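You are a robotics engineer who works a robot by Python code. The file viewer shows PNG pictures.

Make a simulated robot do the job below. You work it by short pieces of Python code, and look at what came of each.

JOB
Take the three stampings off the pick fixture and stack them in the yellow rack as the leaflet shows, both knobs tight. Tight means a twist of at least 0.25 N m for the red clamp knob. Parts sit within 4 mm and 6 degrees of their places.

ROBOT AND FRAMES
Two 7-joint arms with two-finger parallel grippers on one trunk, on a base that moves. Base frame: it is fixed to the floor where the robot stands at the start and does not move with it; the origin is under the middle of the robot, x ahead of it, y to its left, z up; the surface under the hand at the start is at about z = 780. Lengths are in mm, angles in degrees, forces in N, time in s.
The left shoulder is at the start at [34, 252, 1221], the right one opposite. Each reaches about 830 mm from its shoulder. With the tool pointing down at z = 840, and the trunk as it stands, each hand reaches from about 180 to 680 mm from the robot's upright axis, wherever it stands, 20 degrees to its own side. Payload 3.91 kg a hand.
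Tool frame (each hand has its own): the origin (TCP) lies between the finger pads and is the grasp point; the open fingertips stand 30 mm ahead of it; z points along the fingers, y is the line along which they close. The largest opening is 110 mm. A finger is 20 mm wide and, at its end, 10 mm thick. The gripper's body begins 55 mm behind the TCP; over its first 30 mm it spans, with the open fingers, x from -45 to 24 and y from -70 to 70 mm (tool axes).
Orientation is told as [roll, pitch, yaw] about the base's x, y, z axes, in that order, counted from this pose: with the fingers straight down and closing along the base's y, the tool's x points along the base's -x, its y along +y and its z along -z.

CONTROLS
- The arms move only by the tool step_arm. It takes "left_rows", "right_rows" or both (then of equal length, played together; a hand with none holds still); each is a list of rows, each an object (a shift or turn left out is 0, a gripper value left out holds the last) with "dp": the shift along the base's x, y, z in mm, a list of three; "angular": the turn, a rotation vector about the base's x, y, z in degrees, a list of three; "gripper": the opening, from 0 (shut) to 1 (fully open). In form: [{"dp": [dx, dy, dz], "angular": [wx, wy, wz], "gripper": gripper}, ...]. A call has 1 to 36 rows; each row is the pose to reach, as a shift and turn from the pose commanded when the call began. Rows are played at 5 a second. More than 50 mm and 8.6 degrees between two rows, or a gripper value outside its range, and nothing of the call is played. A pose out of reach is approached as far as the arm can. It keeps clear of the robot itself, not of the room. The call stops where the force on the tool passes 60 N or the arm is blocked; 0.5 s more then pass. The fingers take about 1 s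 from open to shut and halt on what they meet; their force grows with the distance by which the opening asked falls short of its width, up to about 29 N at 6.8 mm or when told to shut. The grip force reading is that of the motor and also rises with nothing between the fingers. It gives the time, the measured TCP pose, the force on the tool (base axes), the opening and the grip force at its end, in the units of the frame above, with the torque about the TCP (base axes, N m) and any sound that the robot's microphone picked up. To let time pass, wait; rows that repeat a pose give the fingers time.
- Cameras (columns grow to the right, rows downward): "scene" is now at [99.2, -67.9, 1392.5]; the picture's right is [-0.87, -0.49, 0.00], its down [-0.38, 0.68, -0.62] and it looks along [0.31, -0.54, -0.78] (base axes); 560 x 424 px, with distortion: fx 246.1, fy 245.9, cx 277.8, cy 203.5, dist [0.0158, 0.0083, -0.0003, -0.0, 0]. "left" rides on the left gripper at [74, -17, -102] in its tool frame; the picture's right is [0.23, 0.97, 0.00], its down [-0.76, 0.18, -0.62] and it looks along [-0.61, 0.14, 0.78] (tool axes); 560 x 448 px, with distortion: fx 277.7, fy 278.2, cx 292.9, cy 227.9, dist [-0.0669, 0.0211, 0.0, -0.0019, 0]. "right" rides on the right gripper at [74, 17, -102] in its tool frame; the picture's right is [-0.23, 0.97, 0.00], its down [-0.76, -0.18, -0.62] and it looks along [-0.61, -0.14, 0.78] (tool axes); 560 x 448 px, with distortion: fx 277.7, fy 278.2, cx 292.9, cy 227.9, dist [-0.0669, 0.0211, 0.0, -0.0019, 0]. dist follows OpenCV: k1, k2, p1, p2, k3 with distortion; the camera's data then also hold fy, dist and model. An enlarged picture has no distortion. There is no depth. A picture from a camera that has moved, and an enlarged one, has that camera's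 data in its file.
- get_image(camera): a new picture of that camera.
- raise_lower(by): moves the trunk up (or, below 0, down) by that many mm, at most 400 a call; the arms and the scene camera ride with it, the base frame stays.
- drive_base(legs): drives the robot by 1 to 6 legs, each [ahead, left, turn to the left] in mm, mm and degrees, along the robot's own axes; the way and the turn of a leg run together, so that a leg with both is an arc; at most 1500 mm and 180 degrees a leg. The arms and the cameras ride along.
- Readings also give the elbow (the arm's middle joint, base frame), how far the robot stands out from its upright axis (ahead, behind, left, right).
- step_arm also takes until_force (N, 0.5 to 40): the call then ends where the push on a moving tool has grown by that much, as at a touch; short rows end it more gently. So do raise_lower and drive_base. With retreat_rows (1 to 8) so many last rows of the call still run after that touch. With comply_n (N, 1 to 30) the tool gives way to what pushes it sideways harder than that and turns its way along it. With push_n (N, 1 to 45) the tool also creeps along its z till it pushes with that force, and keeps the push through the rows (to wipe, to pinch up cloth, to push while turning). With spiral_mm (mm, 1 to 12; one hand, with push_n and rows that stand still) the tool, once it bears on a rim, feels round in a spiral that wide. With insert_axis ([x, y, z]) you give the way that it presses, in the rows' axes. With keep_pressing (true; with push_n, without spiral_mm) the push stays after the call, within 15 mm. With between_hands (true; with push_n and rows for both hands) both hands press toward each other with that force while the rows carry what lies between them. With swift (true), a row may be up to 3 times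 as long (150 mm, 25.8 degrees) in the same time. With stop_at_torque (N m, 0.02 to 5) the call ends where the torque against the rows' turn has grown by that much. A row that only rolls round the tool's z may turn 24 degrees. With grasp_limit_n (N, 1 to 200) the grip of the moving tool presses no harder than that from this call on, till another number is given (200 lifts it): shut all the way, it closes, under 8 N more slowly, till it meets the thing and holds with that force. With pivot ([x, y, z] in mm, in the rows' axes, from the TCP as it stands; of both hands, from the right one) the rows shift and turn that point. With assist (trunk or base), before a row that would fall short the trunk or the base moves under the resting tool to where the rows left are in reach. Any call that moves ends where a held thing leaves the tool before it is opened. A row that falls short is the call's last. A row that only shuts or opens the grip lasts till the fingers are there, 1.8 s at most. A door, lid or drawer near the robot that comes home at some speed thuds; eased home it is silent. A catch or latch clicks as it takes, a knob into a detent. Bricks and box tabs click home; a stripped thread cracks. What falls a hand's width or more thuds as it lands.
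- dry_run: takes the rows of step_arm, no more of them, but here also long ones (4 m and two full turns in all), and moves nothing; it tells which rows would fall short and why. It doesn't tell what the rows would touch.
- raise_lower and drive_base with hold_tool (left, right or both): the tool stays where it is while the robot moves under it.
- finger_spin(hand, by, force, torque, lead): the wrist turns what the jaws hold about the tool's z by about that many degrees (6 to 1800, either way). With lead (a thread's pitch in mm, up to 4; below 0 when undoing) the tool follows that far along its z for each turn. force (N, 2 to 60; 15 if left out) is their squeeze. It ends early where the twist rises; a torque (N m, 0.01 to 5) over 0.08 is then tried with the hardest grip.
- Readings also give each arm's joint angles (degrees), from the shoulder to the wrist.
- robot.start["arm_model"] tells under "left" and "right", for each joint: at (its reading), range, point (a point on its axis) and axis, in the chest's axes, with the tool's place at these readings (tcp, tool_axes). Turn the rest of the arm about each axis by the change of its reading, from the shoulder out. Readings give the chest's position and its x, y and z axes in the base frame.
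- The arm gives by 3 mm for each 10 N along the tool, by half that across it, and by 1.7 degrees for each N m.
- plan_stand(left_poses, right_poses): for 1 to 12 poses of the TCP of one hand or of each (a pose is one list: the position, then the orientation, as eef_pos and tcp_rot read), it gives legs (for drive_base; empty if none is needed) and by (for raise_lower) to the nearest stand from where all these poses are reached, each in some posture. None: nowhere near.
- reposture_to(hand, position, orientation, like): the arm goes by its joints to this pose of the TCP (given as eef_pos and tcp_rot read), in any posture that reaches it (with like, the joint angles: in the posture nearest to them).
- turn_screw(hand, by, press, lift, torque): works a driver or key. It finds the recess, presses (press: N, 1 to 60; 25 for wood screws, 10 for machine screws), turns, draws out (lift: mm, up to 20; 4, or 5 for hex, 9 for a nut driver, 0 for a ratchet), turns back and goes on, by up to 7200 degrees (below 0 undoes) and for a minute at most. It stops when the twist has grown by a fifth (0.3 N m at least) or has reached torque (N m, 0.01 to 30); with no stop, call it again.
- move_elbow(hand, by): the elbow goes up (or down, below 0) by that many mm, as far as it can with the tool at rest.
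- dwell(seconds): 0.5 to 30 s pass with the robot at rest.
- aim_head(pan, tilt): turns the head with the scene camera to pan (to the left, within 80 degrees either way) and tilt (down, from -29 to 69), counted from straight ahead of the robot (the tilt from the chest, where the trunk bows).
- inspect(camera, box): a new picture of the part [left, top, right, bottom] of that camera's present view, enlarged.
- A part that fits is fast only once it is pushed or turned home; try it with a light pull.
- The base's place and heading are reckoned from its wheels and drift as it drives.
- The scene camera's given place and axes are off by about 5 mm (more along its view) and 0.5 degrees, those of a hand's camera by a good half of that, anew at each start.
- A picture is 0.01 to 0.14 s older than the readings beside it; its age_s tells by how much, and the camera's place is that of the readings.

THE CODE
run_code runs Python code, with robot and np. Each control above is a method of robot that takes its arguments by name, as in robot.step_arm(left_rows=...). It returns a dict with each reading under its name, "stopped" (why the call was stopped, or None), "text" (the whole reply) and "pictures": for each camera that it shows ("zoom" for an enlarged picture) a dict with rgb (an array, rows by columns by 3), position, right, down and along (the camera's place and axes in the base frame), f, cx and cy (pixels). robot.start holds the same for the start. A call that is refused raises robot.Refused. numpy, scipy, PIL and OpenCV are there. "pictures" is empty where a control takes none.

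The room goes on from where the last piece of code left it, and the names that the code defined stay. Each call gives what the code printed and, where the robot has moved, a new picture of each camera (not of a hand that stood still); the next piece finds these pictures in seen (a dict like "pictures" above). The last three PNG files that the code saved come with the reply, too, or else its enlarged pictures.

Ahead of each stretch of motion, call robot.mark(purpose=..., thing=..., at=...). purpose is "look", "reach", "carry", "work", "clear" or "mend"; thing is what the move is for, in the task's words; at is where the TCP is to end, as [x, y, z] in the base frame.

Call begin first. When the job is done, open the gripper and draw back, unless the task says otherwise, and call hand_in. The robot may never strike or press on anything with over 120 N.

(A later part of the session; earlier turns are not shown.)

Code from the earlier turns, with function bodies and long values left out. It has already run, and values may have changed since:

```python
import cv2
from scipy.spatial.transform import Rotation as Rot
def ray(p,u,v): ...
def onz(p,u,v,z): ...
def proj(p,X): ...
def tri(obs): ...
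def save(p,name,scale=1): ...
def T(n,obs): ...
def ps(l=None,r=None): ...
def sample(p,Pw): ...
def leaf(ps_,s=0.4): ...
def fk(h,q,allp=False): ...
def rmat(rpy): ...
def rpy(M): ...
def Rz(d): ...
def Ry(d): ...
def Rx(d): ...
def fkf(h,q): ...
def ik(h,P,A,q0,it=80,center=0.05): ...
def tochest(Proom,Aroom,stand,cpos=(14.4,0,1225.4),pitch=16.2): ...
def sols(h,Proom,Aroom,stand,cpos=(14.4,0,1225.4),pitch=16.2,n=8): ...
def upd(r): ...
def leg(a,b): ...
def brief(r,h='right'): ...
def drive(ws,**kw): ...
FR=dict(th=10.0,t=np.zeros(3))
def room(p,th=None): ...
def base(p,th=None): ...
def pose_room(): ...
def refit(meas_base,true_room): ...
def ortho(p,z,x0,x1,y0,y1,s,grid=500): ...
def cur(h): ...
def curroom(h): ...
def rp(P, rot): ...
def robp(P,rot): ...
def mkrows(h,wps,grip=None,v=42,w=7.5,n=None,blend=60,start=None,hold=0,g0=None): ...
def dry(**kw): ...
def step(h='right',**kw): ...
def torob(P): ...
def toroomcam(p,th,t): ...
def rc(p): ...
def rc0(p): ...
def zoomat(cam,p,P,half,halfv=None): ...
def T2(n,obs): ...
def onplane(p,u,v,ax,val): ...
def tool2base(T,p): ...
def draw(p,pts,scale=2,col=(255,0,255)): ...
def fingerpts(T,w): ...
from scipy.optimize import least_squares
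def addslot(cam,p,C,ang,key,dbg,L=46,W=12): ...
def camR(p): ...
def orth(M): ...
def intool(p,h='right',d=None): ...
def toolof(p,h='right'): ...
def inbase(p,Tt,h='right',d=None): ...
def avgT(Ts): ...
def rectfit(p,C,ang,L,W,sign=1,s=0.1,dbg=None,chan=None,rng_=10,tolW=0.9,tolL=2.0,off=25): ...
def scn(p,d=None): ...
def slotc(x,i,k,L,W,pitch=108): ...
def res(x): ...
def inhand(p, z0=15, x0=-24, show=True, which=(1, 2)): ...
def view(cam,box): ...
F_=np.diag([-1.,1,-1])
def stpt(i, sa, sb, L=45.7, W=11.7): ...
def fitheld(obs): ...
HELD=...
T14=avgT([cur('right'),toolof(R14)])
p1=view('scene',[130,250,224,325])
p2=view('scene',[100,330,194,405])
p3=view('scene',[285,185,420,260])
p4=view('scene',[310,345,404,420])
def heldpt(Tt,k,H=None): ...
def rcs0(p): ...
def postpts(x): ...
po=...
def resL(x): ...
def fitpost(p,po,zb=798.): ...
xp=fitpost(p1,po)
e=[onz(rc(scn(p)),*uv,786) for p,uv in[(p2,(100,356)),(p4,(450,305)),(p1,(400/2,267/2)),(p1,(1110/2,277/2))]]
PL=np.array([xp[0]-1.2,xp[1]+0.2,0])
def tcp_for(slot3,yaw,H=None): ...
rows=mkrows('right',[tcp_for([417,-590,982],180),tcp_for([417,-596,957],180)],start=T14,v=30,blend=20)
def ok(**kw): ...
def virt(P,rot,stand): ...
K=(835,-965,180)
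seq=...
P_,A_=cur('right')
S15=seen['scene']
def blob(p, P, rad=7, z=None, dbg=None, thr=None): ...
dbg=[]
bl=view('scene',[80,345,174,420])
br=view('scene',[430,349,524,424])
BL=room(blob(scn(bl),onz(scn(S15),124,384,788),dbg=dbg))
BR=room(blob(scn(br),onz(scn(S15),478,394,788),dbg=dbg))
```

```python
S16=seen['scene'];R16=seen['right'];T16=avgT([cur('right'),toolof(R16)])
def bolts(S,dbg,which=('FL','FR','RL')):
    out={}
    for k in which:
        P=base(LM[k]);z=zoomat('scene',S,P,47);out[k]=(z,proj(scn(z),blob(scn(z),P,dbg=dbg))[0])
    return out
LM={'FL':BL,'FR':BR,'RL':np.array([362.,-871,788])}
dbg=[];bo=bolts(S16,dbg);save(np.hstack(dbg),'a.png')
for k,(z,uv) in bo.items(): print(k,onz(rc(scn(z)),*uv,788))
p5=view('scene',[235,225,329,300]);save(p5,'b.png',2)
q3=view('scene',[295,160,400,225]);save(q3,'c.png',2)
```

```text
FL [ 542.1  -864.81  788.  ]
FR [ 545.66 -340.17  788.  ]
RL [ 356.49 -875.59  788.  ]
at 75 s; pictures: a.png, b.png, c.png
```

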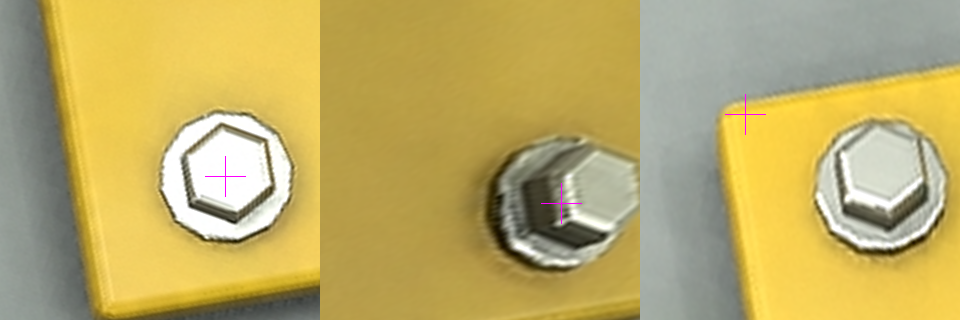

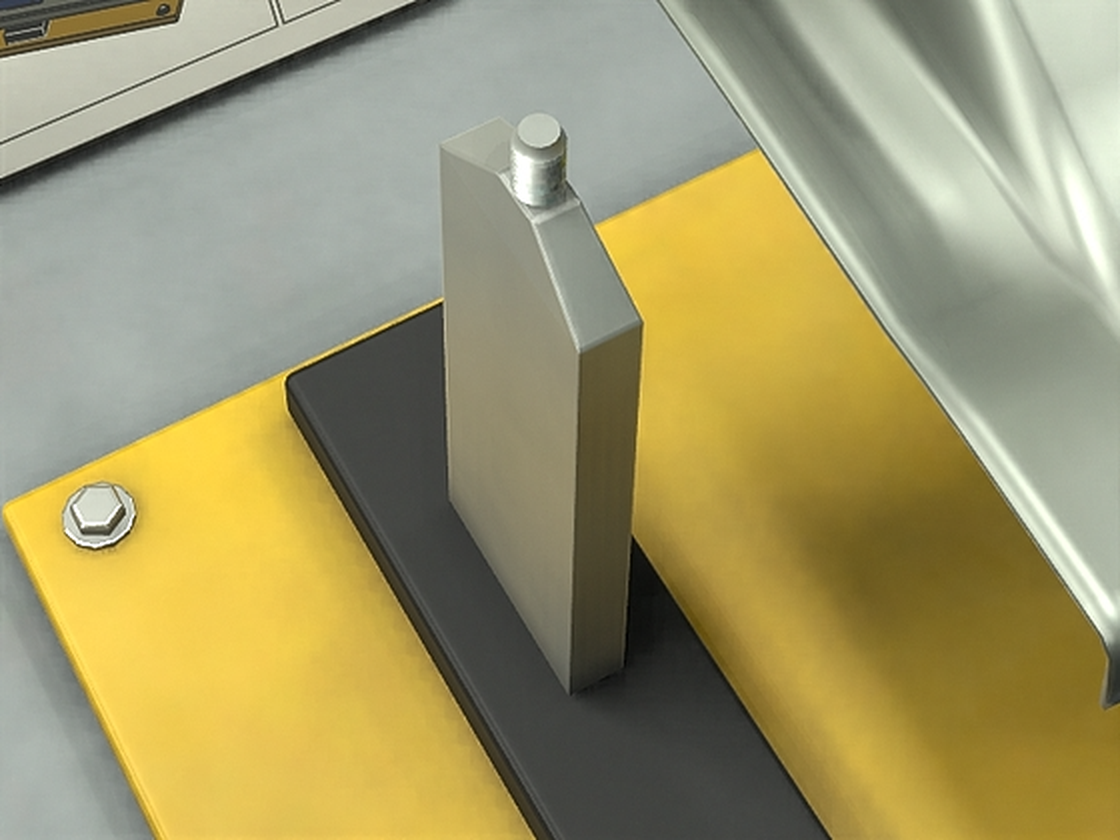

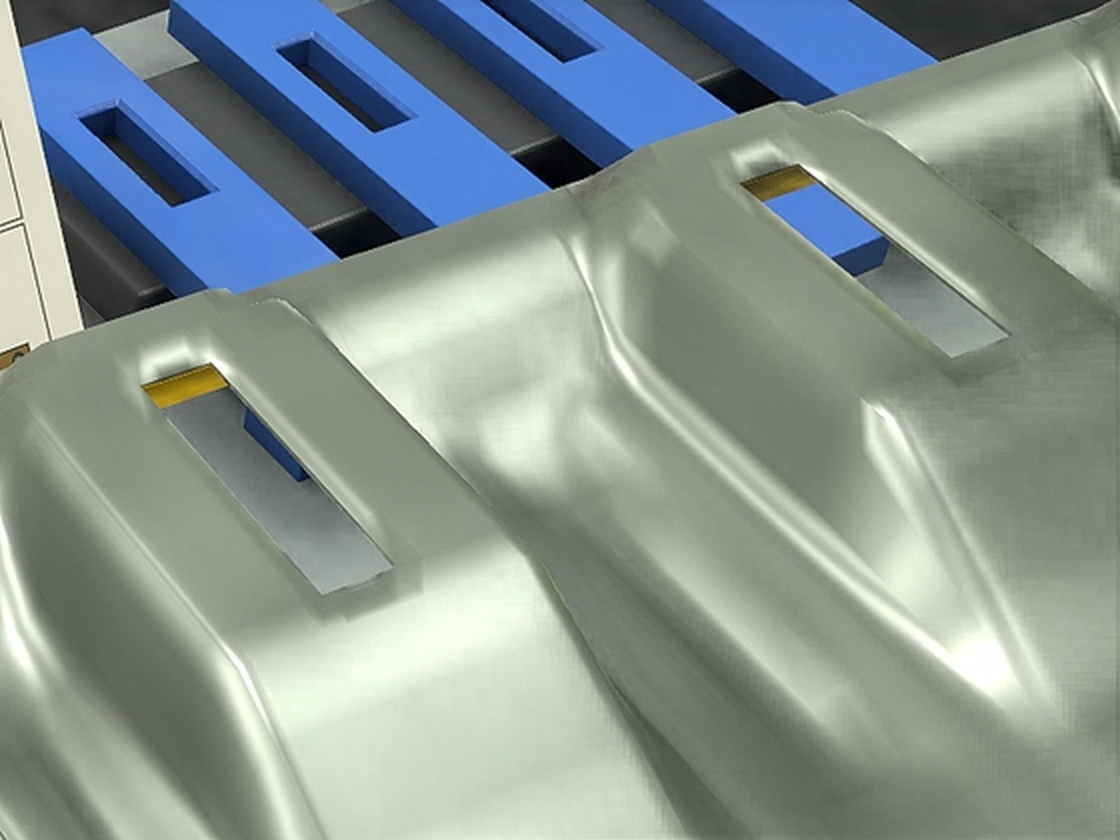

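```python
po5=dict(stud=(539,130),sFL=(580,350),sFR=(642,320),sRL=(442,146),sRR=(502,117),bFL=(571,694),bFR=(624,667),bRL=(449,498))
xp=fitpost(p5,po5)
cal=[(q3,(140,386),(1,1,1)),(q3,(210,362),(1,1,-1)),(q3,(393,568),(1,-1,-1)),(q3,(321,596),(1,-1,1)),(q3,(740,183),(2,1,1)),(q3,(800,164),(2,1,-1)),(q3,(1009,337),(2,-1,-1)),(q3,(950,359),(2,-1,1))]
for p,uv,k in cal:
    X=heldpt(T16,k);print(k,room(onz(scn(p),uv[0]/2,uv[1]/2,X[2]))-room(X))
print('RL',onz(rc(scn(p5)),99/2,515/2,788))
print(room(T16[0]),rpy(T16[1]),cur('right')[0]-toolof(R16)[0])
```

```text
post [ 421.26 -804.31   -0.54   41.69   10.41  103.08  126.95] 0.6410091811369539
(1, 1, 1) [1.16 1.87 0.  ]
(1, 1, -1) [1.14 1.88 0.  ]
(1, -1, -1) [1.41 1.4  0.  ]
(1, -1, 1) [1.53 1.66 0.  ]
(2, 1, 1) [1.52 1.69 0.  ]
(2, 1, -1) [1.82 1.58 0.  ]
(2, -1, -1) [1.84 0.64 0.  ]
(2, -1, 1) [1.8  1.22 0.  ]
RL [ 366.2  -863.39  788.  ]
[ 465.13 -529.33 1001.62] [   0.14    0.31 -173.74] [-0.02  0.84 -0.64]
at 75 s; pictures: none, as the robot has not moved
```

```python
PL=np.array([xp[0]-1.3,xp[1]-1.7,0])
refit([base(PL),base(PL+Rz(-0.15)@[0,324,0])],[[417,-812],[417,-488]])
rows=mkrows('right',[tcp_for([417,-596,975],180),tcp_for([417,-596,950],180)],start=T16,v=22,blend=12)
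ok(right_rows=rows)
r=step(right_rows=rows)
S17=robot.get_image(camera='scene')['pictures']['scene'];R17=robot.get_image(camera='right')['pictures']['right'];T17=avgT([cur('right'),toolof(R17)])
print([room(heldpt(T17,[0,108*(3-i),0])) for i in(1,4)],rpy(T17[1]))
q4=zoomat('scene',S17,heldpt(T17,[0,216,0]),47);q5=view('right',[70,210,170,290])
save(draw(scn(q4),[base([417+a*22.85,-812+b*5.85,950]) for a in(-1,1) for b in(-1,1)]+[base([417,-812,925])]),'a.png')
save(draw(inbase(q5,T17),[base([417+a*22.85,-488+b*5.85,950]) for a in(-1,1) for b in(-1,1)]+[base([417,-488,925])]),'b.png')
```

```text
th 9.88 [12.46 25.89  0.  ] res [array([0., 0.]), array([ 0., -0.])]
stopped None | t 76.8 | base [982.1, -845.2, -170.2] chest [921.5, -851.5, 1074.2]
right [529.4, -537.0, 965.4] [0.3, 0.4, -170.2] F [0.6, 0.5, -7.1] T [0.03, -0.04, 0.02] w 53.7 g 29.5 q [-39.2, 100.7, 87.1, 124.4, 102.1, -100.9, 46.3] elbow [718.9, -307.8, 1095.3]
  > right joints allow a turn about the tool's z of: [120.0, -220.0]
[array([ 417.98, -810.64,  950.89]), array([ 417.46, -486.64,  950.47])] [   0.21    0.38 -170.12]
at 77 s; pictures: scene, right, a.png, b.png
```

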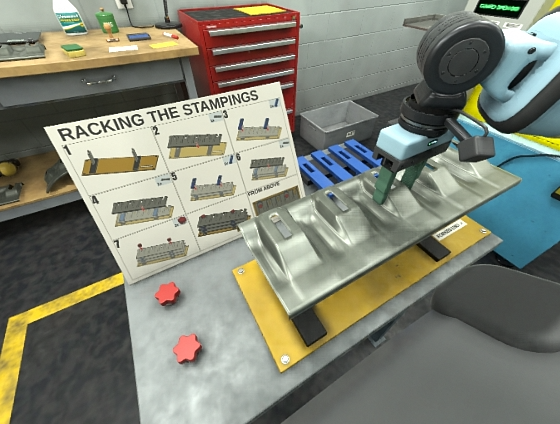

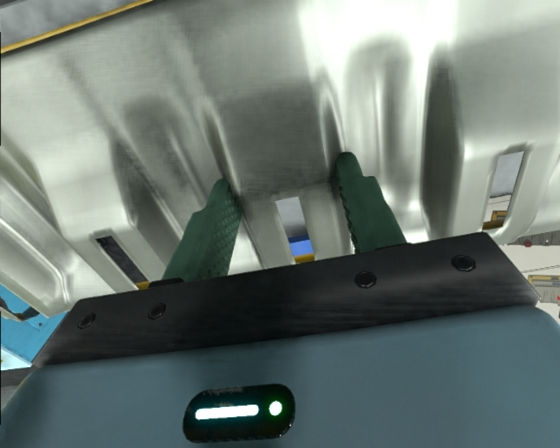

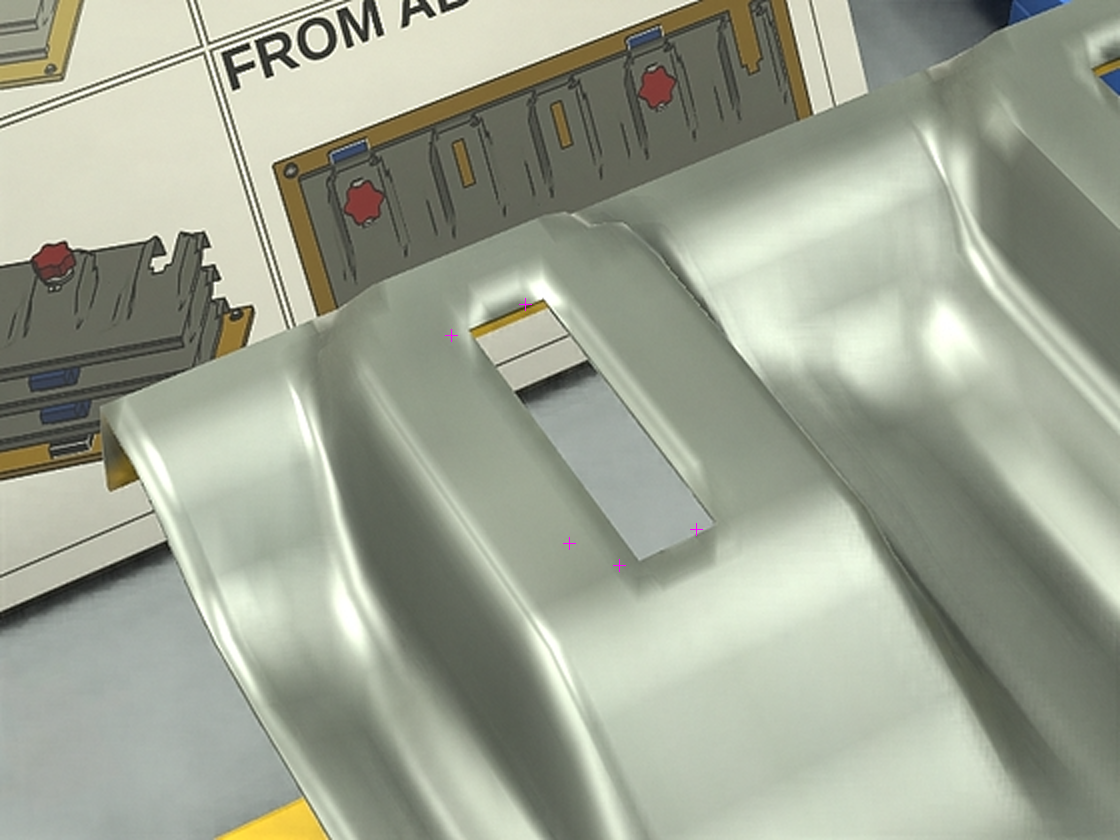

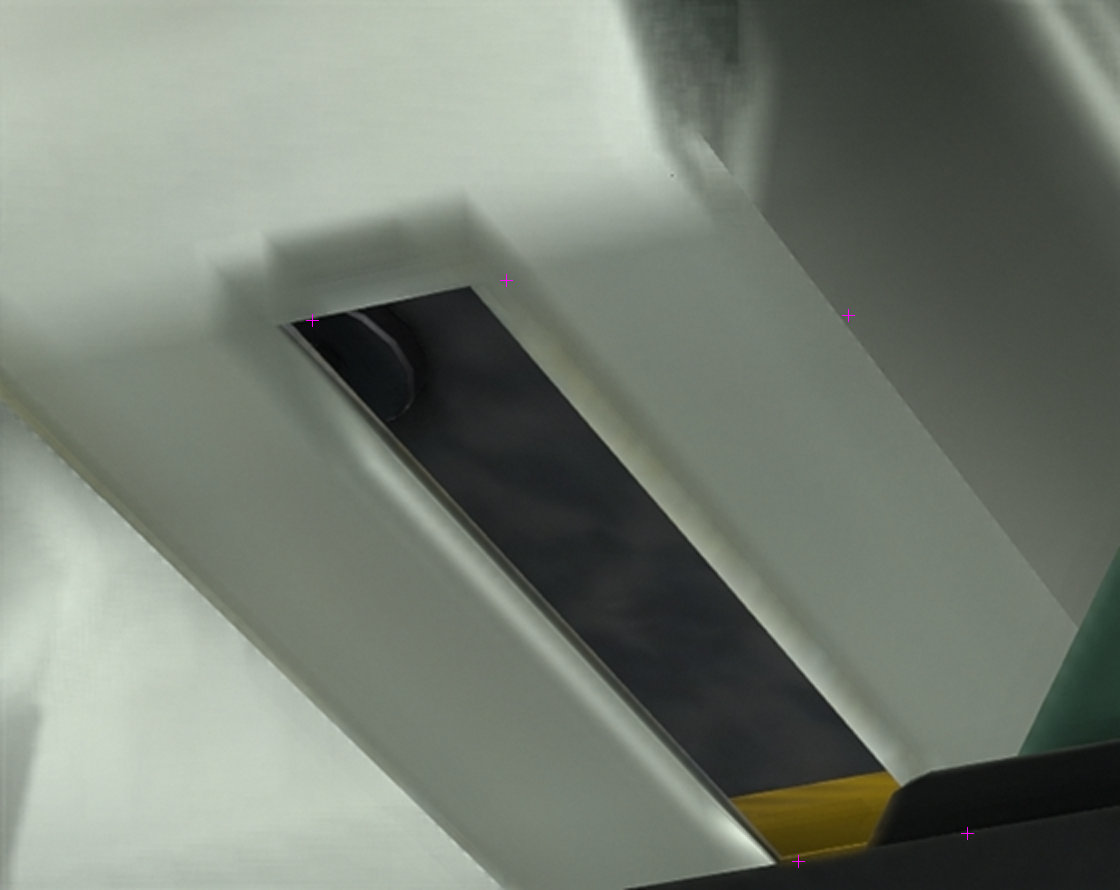

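```python
def rel(d): return [float(x) for x in Rz(FR['th'])@np.array(d,float)]
rows=[dict(dp=rel([-0.7,-1.3,-z])) for z in (3,8,13,18,23,28,33,38,43,48,53,58)]
r=step(right_rows=rows,until_force=5)
print(room(heldpt(cur('right'),[0,0,0])))
S18=robot.get_image(camera='scene')['pictures']['scene']
q4=zoomat('scene',S18,base([417,-812,910]),47);q5=view('right',[50,190,190,300])
save(q4,'a.png',2);save(q5,'b.png',2)
```

```text
stopped None | t 79.6 | base [982.1, -845.2, -170.2] chest [921.5, -851.5, 1074.2]
right [529.4, -540.0, 908.7] [0.2, 0.4, -170.4] F [0.4, 1.1, -7.4] T [0.06, -0.02, -0.1] w 53.7 g 29.0 q [-43.6, 99.5, 81.0, 126.7, 95.3, -92.8, 46.3] elbow [726.5, -301.0, 1082.9]
  > right joints allow a turn about the tool's z of: [120.0, -210.0]
[ 416.99 -597.12  893.  ]
at 80 s; pictures: scene, right, a.png, b.png
```

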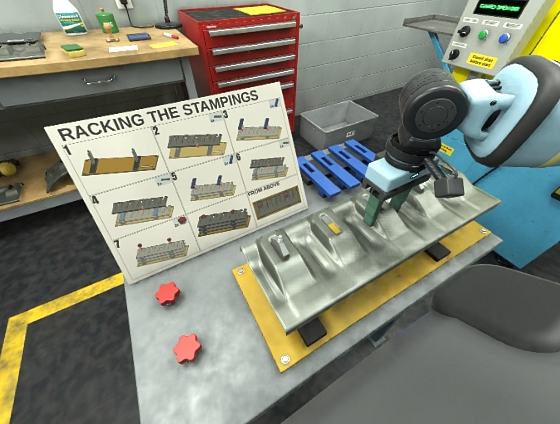

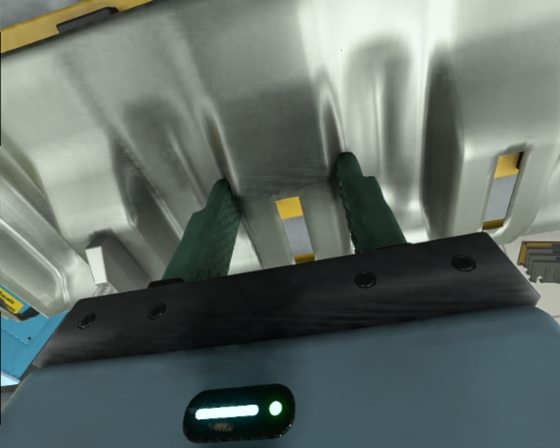

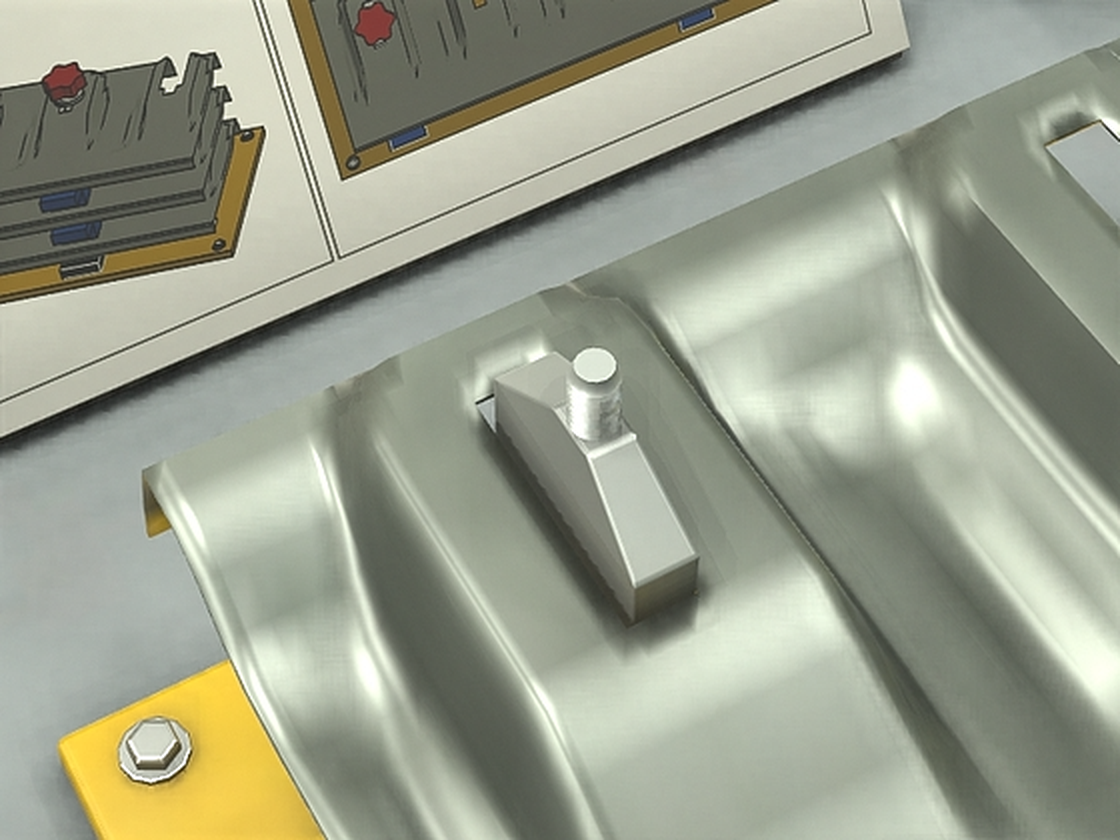

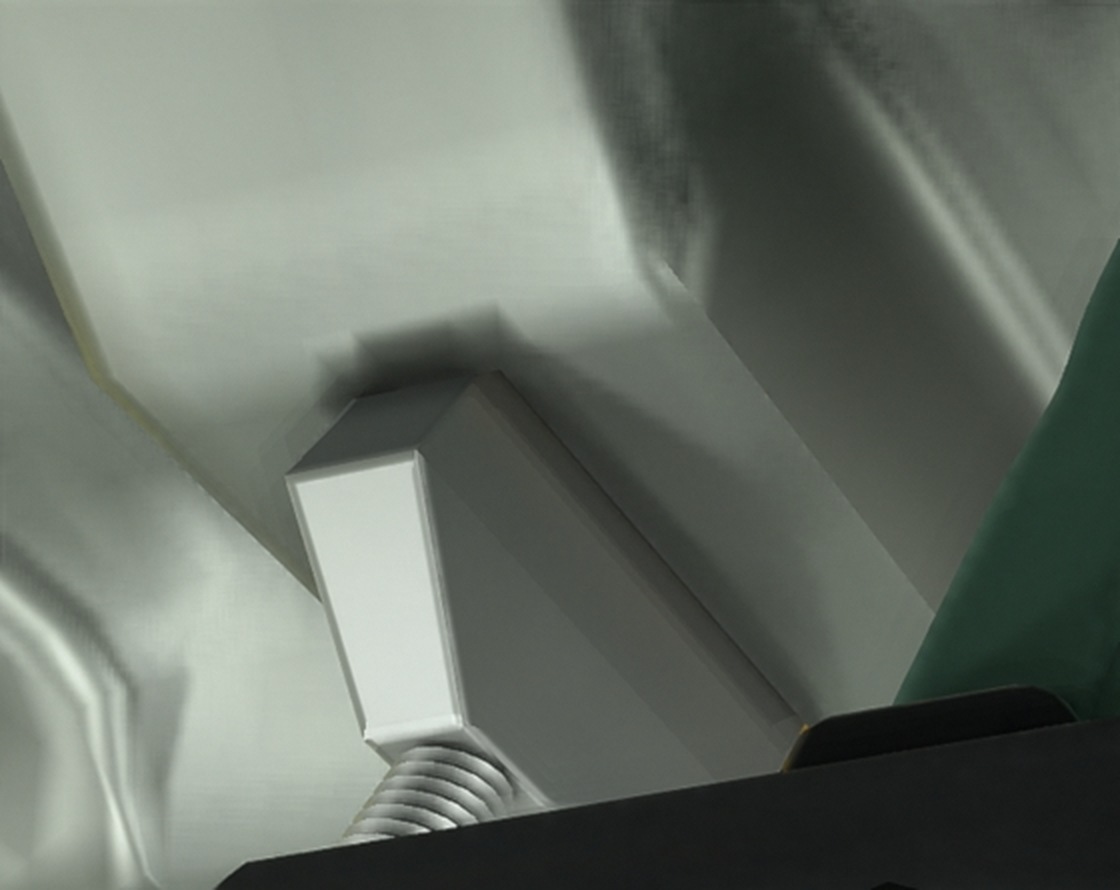

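```python
rows=[dict(dp=rel([1.3*min(1,z/15),0.7*min(1,z/15),-z])) for z in list(range(5,66,5))+[68,71,73,75,77,79]]
r=step(right_rows=rows,until_force=6)
print(room(heldpt(cur('right'),[0,0,0])))
```

```text
stopped stopped in row 15 (right hand): the force on the tool changed by as much as was asked; the commanded pose now lies on the row's line, as far along as the tool got | t 83.1 | base [982.1, -845.2, -170.2] chest [921.6, -851.6, 1074.2]
right [530.6, -539.8, 843.8] [0.1, 0.0, -170.2] F [0.4, -0.8, -7.5] T [-0.04, -0.02, -0.02] w 53.7 g 29.0 q [-48.5, 99.4, 73.7, 127.3, 87.0, -83.5, 46.7] elbow [725.3, -300.6, 1069.8]
  > right joints allow a turn about the tool's z of: [120.0, -210.0]
  > stopped in row 15 (right hand): the force on the tool changed by as much as was asked; the commanded pose now lies on the row's line, as far along as the tool got
[ 418.1  -597.19  828.27]
at 83 s; pictures: scene, right
```

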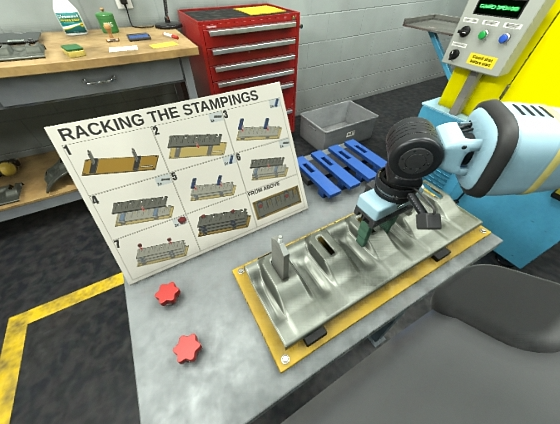

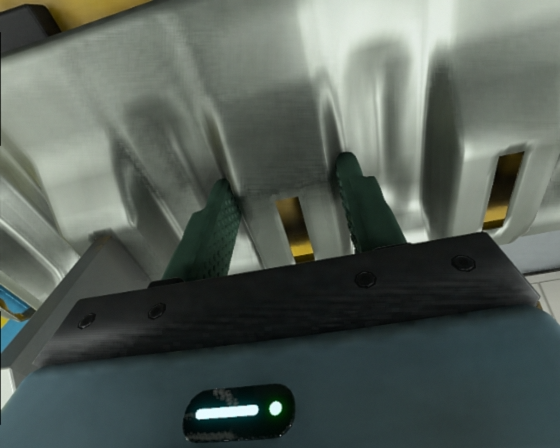

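```python
sp=view('scene',[290,132,390,207]);save(sp,'a.png',2)
FRK1=dict(th=10.03,t=np.array([17.62,32.93,0]))
p3r=toroomcam(scn(p3),FRK1['th'],FRK1['t'])
save(np.hstack([sample(p3r,np.stack([*np.meshgrid(np.arange(60,340,0.5),np.arange(-620,-320,0.5),indexing='ij'),np.full((560,600),812.)],-1)),sample(rc(scn(sp)),np.stack([*np.meshgrid(np.arange(60,340,0.5),np.arange(-620,-320,0.5),indexing='ij'),np.full((560,600),812.)],-1))]),'b.png')
```

```text
at 83 s; pictures: a.png, b.png
```

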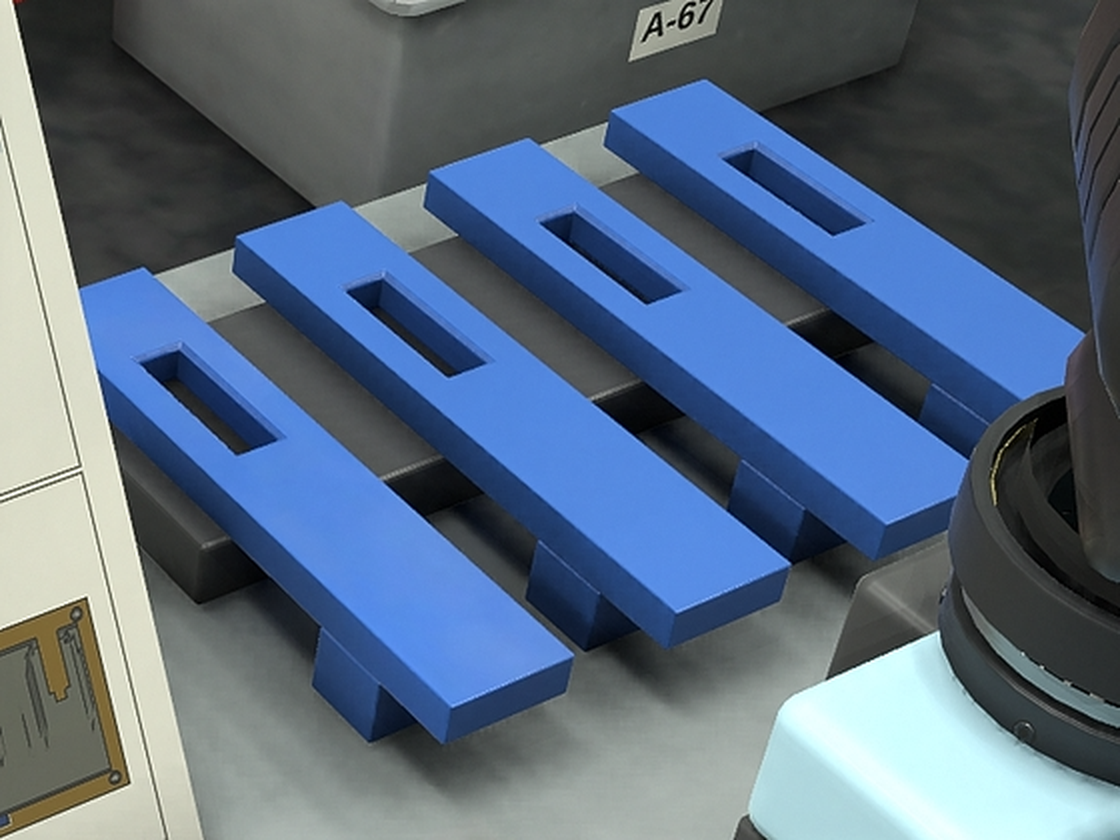

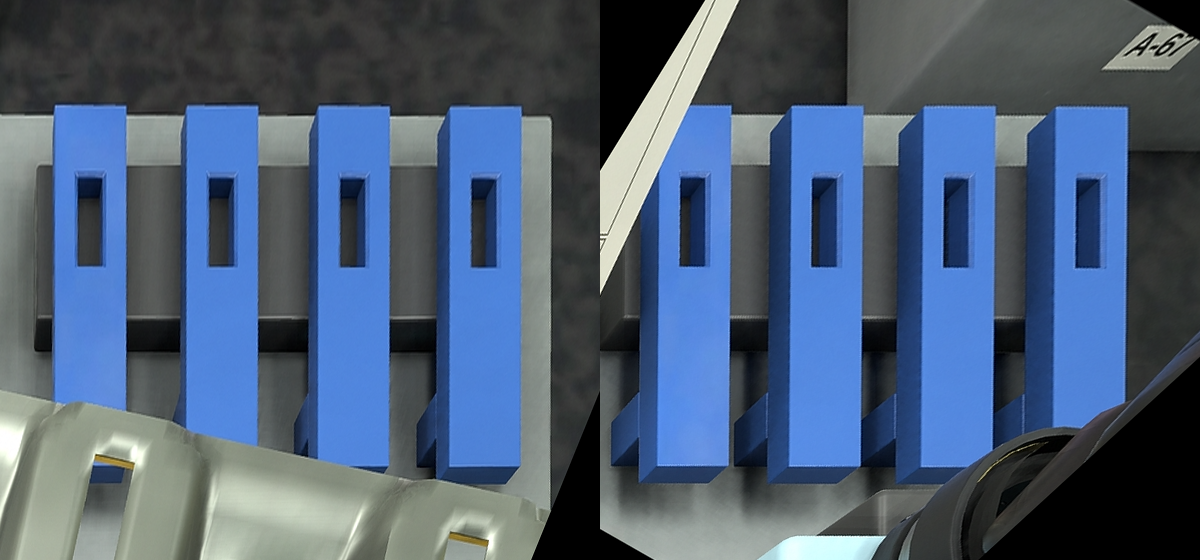

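```python
SPY=[-575,-509,-443,-377.5];SPX=169.5;GO=62
robot.mark(purpose='clear',thing='first stamping',at=list(base([441,-596,900])))
r=step(right_rows=[dict(dp=[0,0,-1.2]),dict(dp=[0,0,-1.2],gripper=70/110),dict(dp=[0,0,-1.2],gripper=70/110)])
P,rr=curroom('right')
rows=mkrows('right',[rp([P[0],P[1],915],[0,0,180]),rp([SPX+GO+10,SPY[1],900],[0,0,180]),rp([SPX+GO,SPY[1],860],[0,0,180])],v=36,blend=45)
for k,row in enumerate(rows): row['gripper']=70/110 if k<3 else 54/110
ok(right_rows=rows)
robot.mark(purpose='reach',thing='first spacer',at=list(base([SPX+GO,SPY[1],830])))
r=step(right_rows=rows)
```

```text
stopped None | t 84.0 | base [982.1, -845.2, -170.2] chest [921.0, -851.7, 1075.6]
right [529.8, -539.1, 842.5] [0.3, 0.4, -170.2] F [0.1, 0.2, 0.2] T [-0.01, 0.02, -0.01] w 69.6 g 0.2 q [-48.6, 99.6, 73.5, 126.7, 87.3, -83.3, 46.3] elbow [724.2, -301.7, 1072.2]
  > right joints allow a turn about the tool's z of: [120.0, -210.0]
stopped None | t 86.8 | base [982.1, -845.2, -170.2] chest [919.8, -851.5, 1074.1]
right [308.0, -488.1, 860.1] [-0.2, 0.0, -170.2] F [-0.5, 0.0, 0.5] T [-0.03, 0.0, 0.01] w 54.1 g 0.1 q [-50.9, 126.4, 75.4, 67.7, 97.0, -83.4, 13.2] elbow [596.9, -399.6, 1084.8]
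  > right joints allow a turn about the tool's z of: [160.0, -180.0]
at 87 s; pictures: scene, right
```

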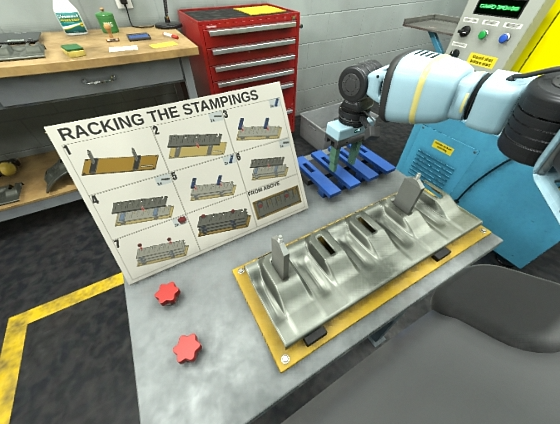

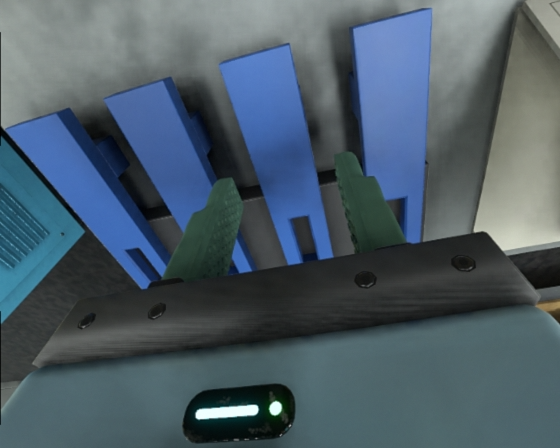

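```python
R19=seen['right'];T19=avgT([cur('right'),toolof(R19)]);S19=seen['scene']
c=rc(inbase(R19,T19))
def ortho2(c,z,x0,x1,y0,y1,s=0.5,grid=20):
    im=sample(c,np.stack([*np.meshgrid(np.arange(x0,x1,s),np.arange(y0,y1,s),indexing='ij'),np.full((len(np.arange(x0,x1,s)),len(np.arange(y0,y1,s))),float(z))],-1))
    if grid:
        ov=im.copy()
        for X in np.arange(np.ceil(x0/grid)*grid,x1,grid):
            i=int(round((X-x0)/s));cv2.line(ov,(0,i),(im.shape[1],i),(255,0,255),1);cv2.putText(im,str(int(X)),(2,i-2),0,0.35,(255,255,0),1);cv2.putText(ov,str(int(X)),(2,i-2),0,0.35,(255,255,0),1)
        for Y in np.arange(np.ceil(y0/grid)*grid,y1,grid):
            j=int(round((Y-y0)/s));cv2.line(ov,(j,0),(j,im.shape[0]),(255,0,255),1);cv2.putText(im,str(int(Y)),(j+2,12),0,0.35,(255,255,0),1);cv2.putText(ov,str(int(Y)),(j+2,12),0,0.35,(255,255,0),1)
        im=(im*0.55+ov*0.45).astype(np.uint8)
    return im
save(ortho2(c,812,130,320,-680,-340,0.3),'a.png')
print(room(T19[0]),[onz(c,u,v,812) for u,v in[(220.5,62),(289.5,43.5),(352,28),(431,8.5),(105,97),(170,77.5)]],onz(c,521,2,781))
```

```text
[ 232.2  -508.14  861.18] [array([ 292.58, -490.53,  812.  ]), array([ 292.22, -524.56,  812.  ]), array([ 291.81, -553.57,  812.  ]), array([ 291.58, -588.55,  812.  ]), array([ 292.63, -425.9 ,  812.  ]), array([ 292.38, -463.54,  812.  ])] [ 281.81 -647.4   781.  ]
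at 87 s; pictures: a.png
```

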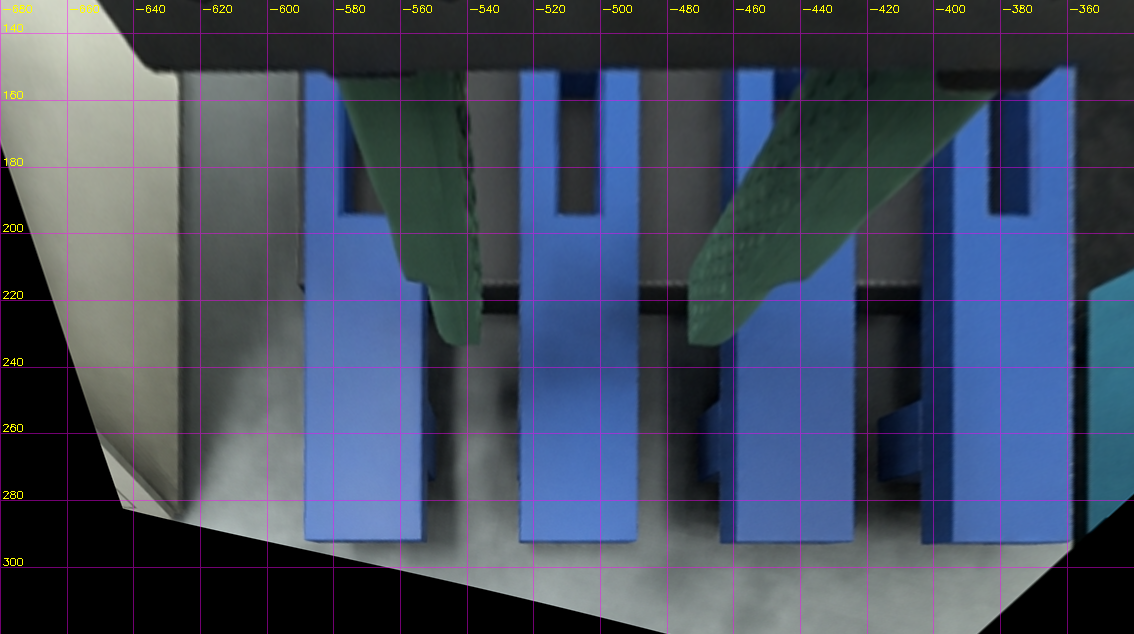

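```python
SPY=[-571.5,-506.5,-441.5,-376.3];SPX=168.5
rows=mkrows('right',[rp([SPX+GO,SPY[1],829],[0,0,180])],start=T19,v=14)
ok(right_rows=rows);r=step(right_rows=rows)
r=step(right_rows=[dict(gripper=0)])
R20=robot.get_image(camera='right')['pictures']['right'];T20=avgT([cur('right'),toolof(R20)])
def flip(q):
    q2=dict(q);q2['position']=F_@q['position']
    for k in('right','down','along'):q2[k]=F_@q[k]
    return q2
hz=view('right',[200,0,400,290])
print(room(T20[0]),rpy(T20[1]))
save(ortho2(flip(intool(hz)),812-T20[0][2],-80,60,-60,60,0.15,10),'a.png')
```

```text
stopped None | t 88.2 | base [982.1, -845.2, -170.2] chest [922.7, -853.7, 1076.8]
right [305.9, -488.6, 827.0] [0.2, -0.2, -170.1] F [0.1, -0.2, -0.5] T [0.0, 0.01, -0.04] w 54.1 g 0.1 q [-53.2, 127.5, 72.0, 66.0, 98.7, -78.1, 12.1] elbow [596.6, -402.6, 1073.0]
  > right joints allow a turn about the tool's z of: [160.0, -180.0]
stopped None | t 89.0 | base [982.1, -845.2, -170.2] chest [922.7, -853.7, 1076.8]
right [305.9, -488.5, 827.0] [0.2, -0.2, -170.1] F [-0.3, -1.3, 0.6] T [0.01, 0.02, 0.02] w 35.4 g 28.7 q [-53.2, 127.5, 72.0, 66.0, 98.7, -78.0, 12.1] elbow [596.6, -402.6, 1073.0]
  > right joints allow a turn about the tool's z of: [160.0, -180.0]
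[ 230.29 -507.61  827.31] [   0.2    -0.21 -170.14]
at 89 s; pictures: scene, right, a.png
```

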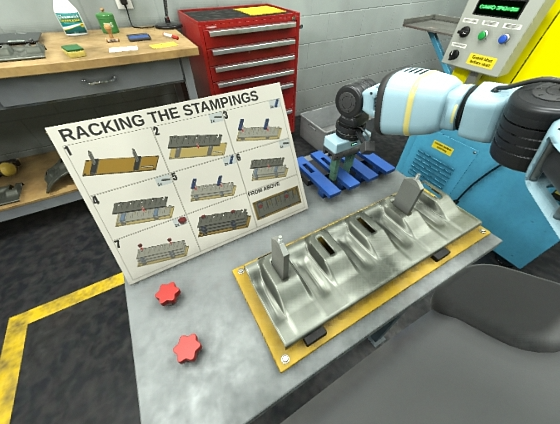

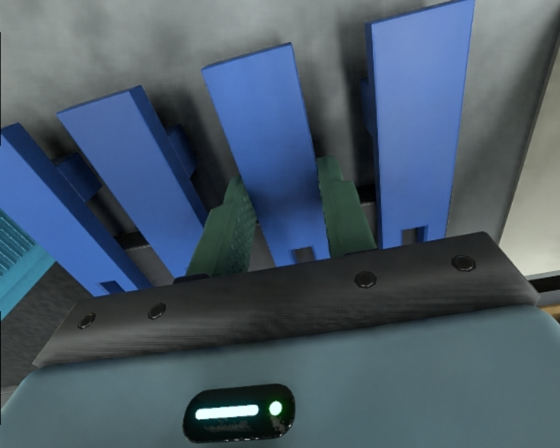

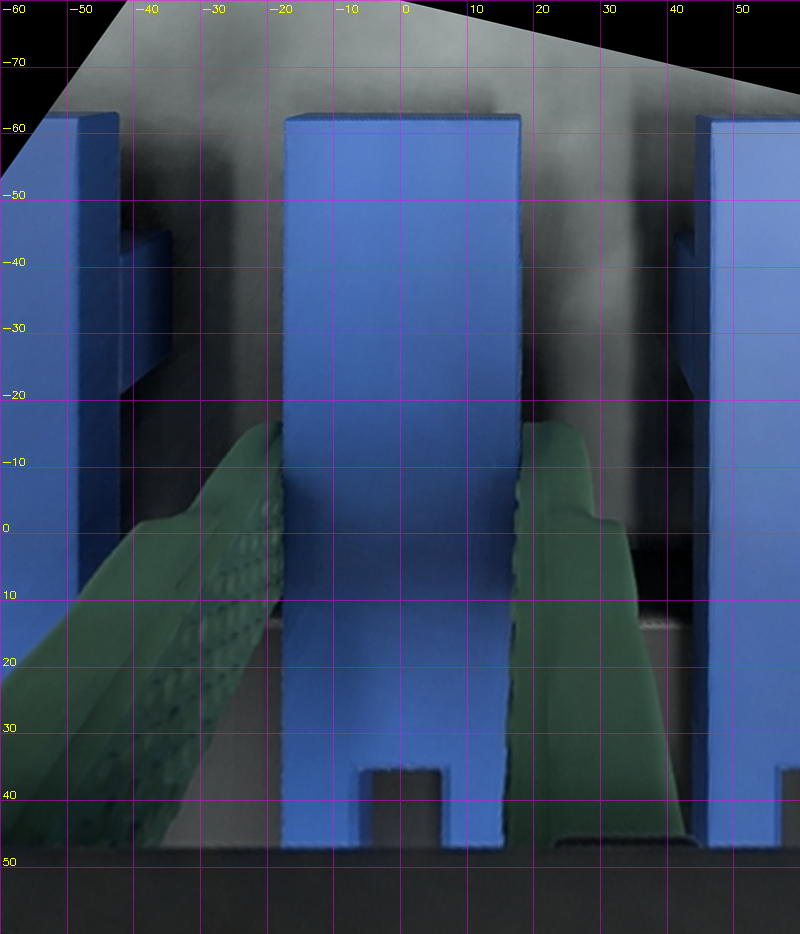

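```python
POST={'L':np.array([418.5,-812.5]),'R':np.array([418.5,-488.5])}
SO=np.array([61.,0.3,-17])   # slot top centre in the flipped tool frame
def sp_tcp(post,ztop): return rp([POST[post][0]+SO[0],POST[post][1]+SO[1],ztop-SO[2]],[0,0,180])
rows=mkrows('right',[rp([235,-508,905],[0,0,180]),rp([350,-580,985],[0,0,180]),sp_tcp('L',968),sp_tcp('L',942)],start=T20,v=40,blend=40)
print(len(rows));ok(right_rows=rows)
robot.mark(purpose='carry',thing='first spacer',at=list(sp_tcp('L',840)[0]))
r=step(right_rows=rows)
def sp_check(post):
    S=robot.get_image(camera='scene')['pictures']['scene'];Rr=robot.get_image(camera='right')['pictures']['right'];Tt=avgT([cur('right'),toolof(Rr)])
    c=Tt[0]+Tt[1]@F_@SO;print('slot by arm',room(c),rpy(Rz(-FR['th'])@Tt[1]))
    z=zoomat('scene',S,c-[0,0,15],47);h=view('right',[255,205,355,285])
    save(z,'a.png',2);save(h,'b.png');return S,Rr,Tt,z,h
S21,R21,T21,z21,h21=sp_check('L')
```

```text
16
stopped None | t 93.3 | base [982.1, -845.2, -170.2] chest [921.2, -852.5, 1072.8]
right [602.5, -747.0, 958.8] [-0.3, 0.0, -170.2] F [0.1, 0.3, -0.9] T [0.0, -0.01, -0.01] w 35.3 g 29.2 q [-29.3, 136.4, 77.9, 133.9, 110.3, -82.2, 86.7] elbow [597.4, -441.1, 1180.4]
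  > right joints allow a turn about the tool's z of: [90.0, -260.0]
slot by arm [ 416.97 -813.3   942.41] [ -0.29   0.04 179.95]
at 93 s; pictures: scene, right, a.png, b.png
```

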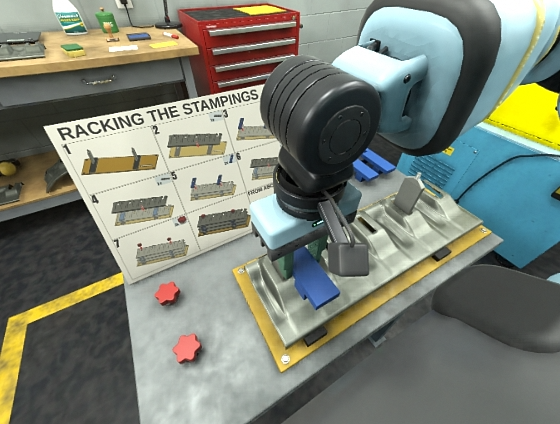

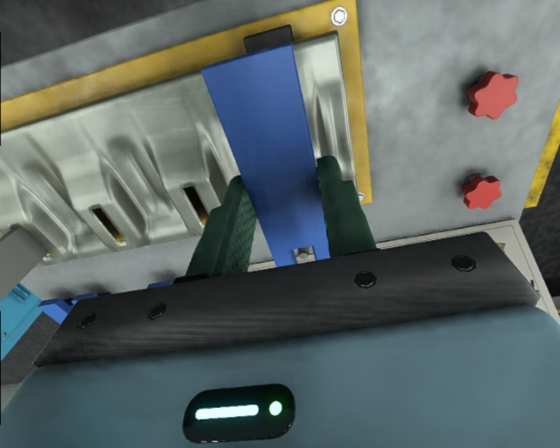

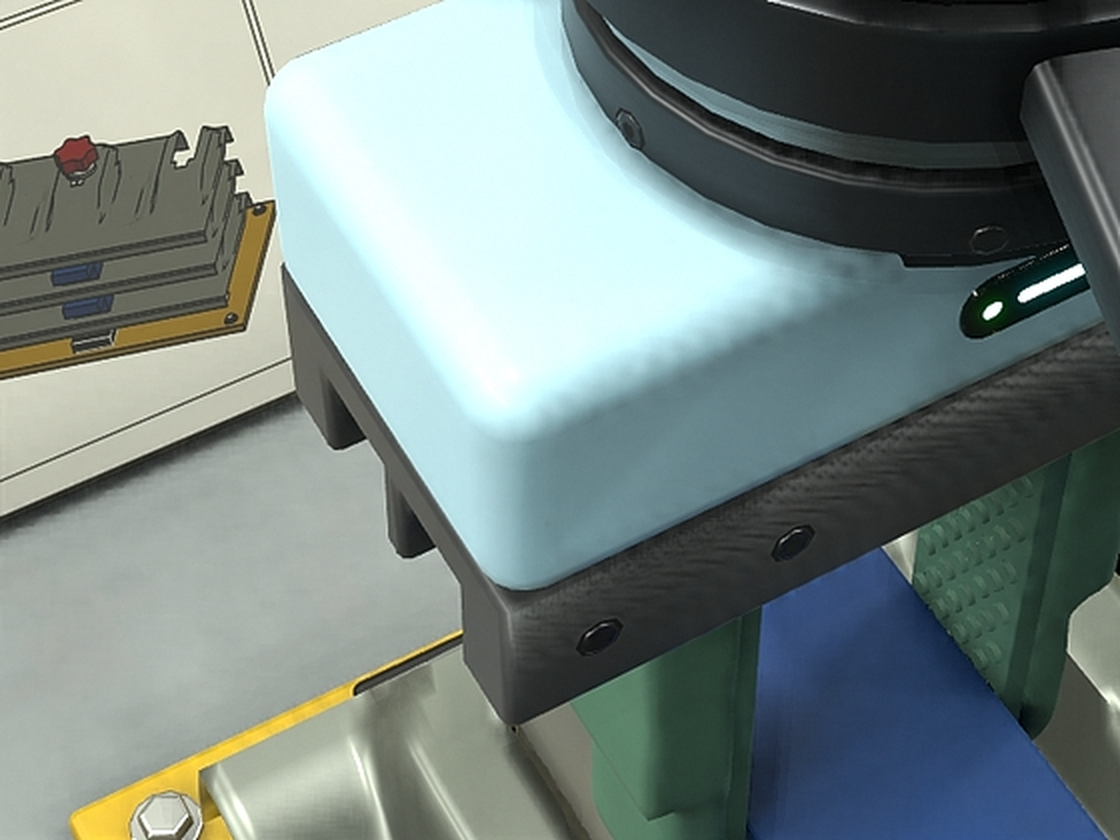

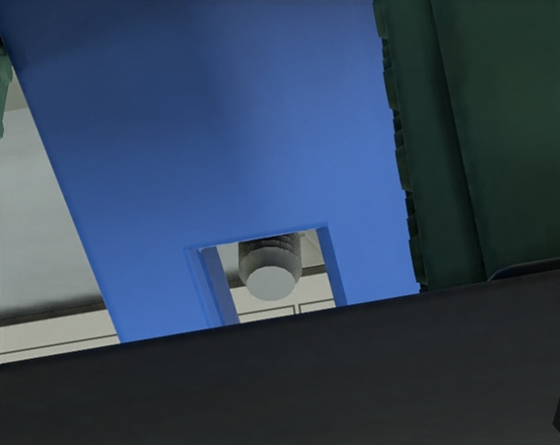

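```python
def stud_off(h,Tt,uv):
    X=room(onz(inbase(h,Tt),*uv,925));c=room(Tt[0]+Tt[1]@F_@SO);print('stud',X,'slot',c);return (X-c)[:2],c[2]
d,ztop=stud_off(h21,T21,(270,283))
def down(d,total,fast=0):
    zs=list(np.arange(4,total-8,5.))+[total-7,total-4,total-2,total,total+2,total+4]
    return [dict(dp=rel([d[0]*min(1,z/6),d[1]*min(1,z/6),-z])) for z in zs]
print(d)
if np.abs(d).max()<3:
    rows=down([np.clip(d[0],0.5,2),d[1]],ztop-839.5);ok(right_rows=rows)
    r=step(right_rows=rows,until_force=7)
    print(room(cur('right')[0])+[0,0,SO[2]])
```

```text
stud [ 417.36 -809.78  925.  ] slot [ 416.97 -813.3   942.41]
[0.4  3.53]
at 93 s; pictures: none, as the robot has not moved
```

```python
dbg=[]
hz=zoomat('right',R21,base([417,-596,827]),50);print('slot3',room(rectfit(inbase(hz,T21),base([417,-596,827]),FR['th'],45.7,11.7,dbg=dbg,chan=(0,0,1)).mean(0)))
hz=zoomat('right',R21,base([540,-871,788]),47);print('FL',room(blob(inbase(hz,T21),base([540,-871,788]))))
hz=zoomat('scene',S21,base([540,-871,788]),47);print('FL scene',room(blob(scn(hz),base([540,-871,788]))))
print('FL scene before',room(onz(scn(bo['FL'][0]),*bo['FL'][1],788)))
save(np.hstack(dbg),'a.png')
```

```text
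slot3 [ 416.65 -594.15  827.  ]
FL [ 538.83 -868.88  788.  ]
FL scene [ 539.2  -870.47  788.  ]
FL scene before [ 539.3  -870.48  788.  ]
at 93 s; pictures: a.png
```

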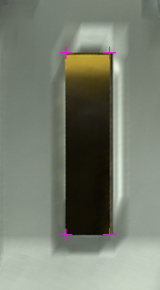

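```python
rows=[dict(dp=rel([0.4,3.2,-2]))]+down([0.4,3.2],ztop-839.5)[1:];ok(right_rows=rows)
r=step(right_rows=rows,until_force=7)
print(room(cur('right')[0])+[0,0,SO[2]])
```

```text
stopped stopped in row 25 (right hand): the force on the tool changed by as much as was asked; the commanded pose now lies on the row's line, as far along as the tool got | t 98.9 | base [982.1, -845.2, -170.2] chest [920.3, -852.2, 1076.2]
right [603.3, -742.8, 857.7] [-0.1, -0.2, -170.0] F [0.5, 0.2, 0.8] T [-0.01, 0.0, 0.02] w 35.3 g 29.0 q [-41.0, 137.2, 68.1, 136.8, 91.0, -74.1, 91.4] elbow [574.2, -449.0, 1130.6]
  > right joints allow a turn about the tool's z of: [80.0, -260.0]
  > stopped in row 25 (right hand): the force on the tool changed by as much as was asked; the commanded pose now lies on the row's line, as far along as the tool got
[ 479.35 -809.42  840.7 ]
at 99 s; pictures: scene, right
```

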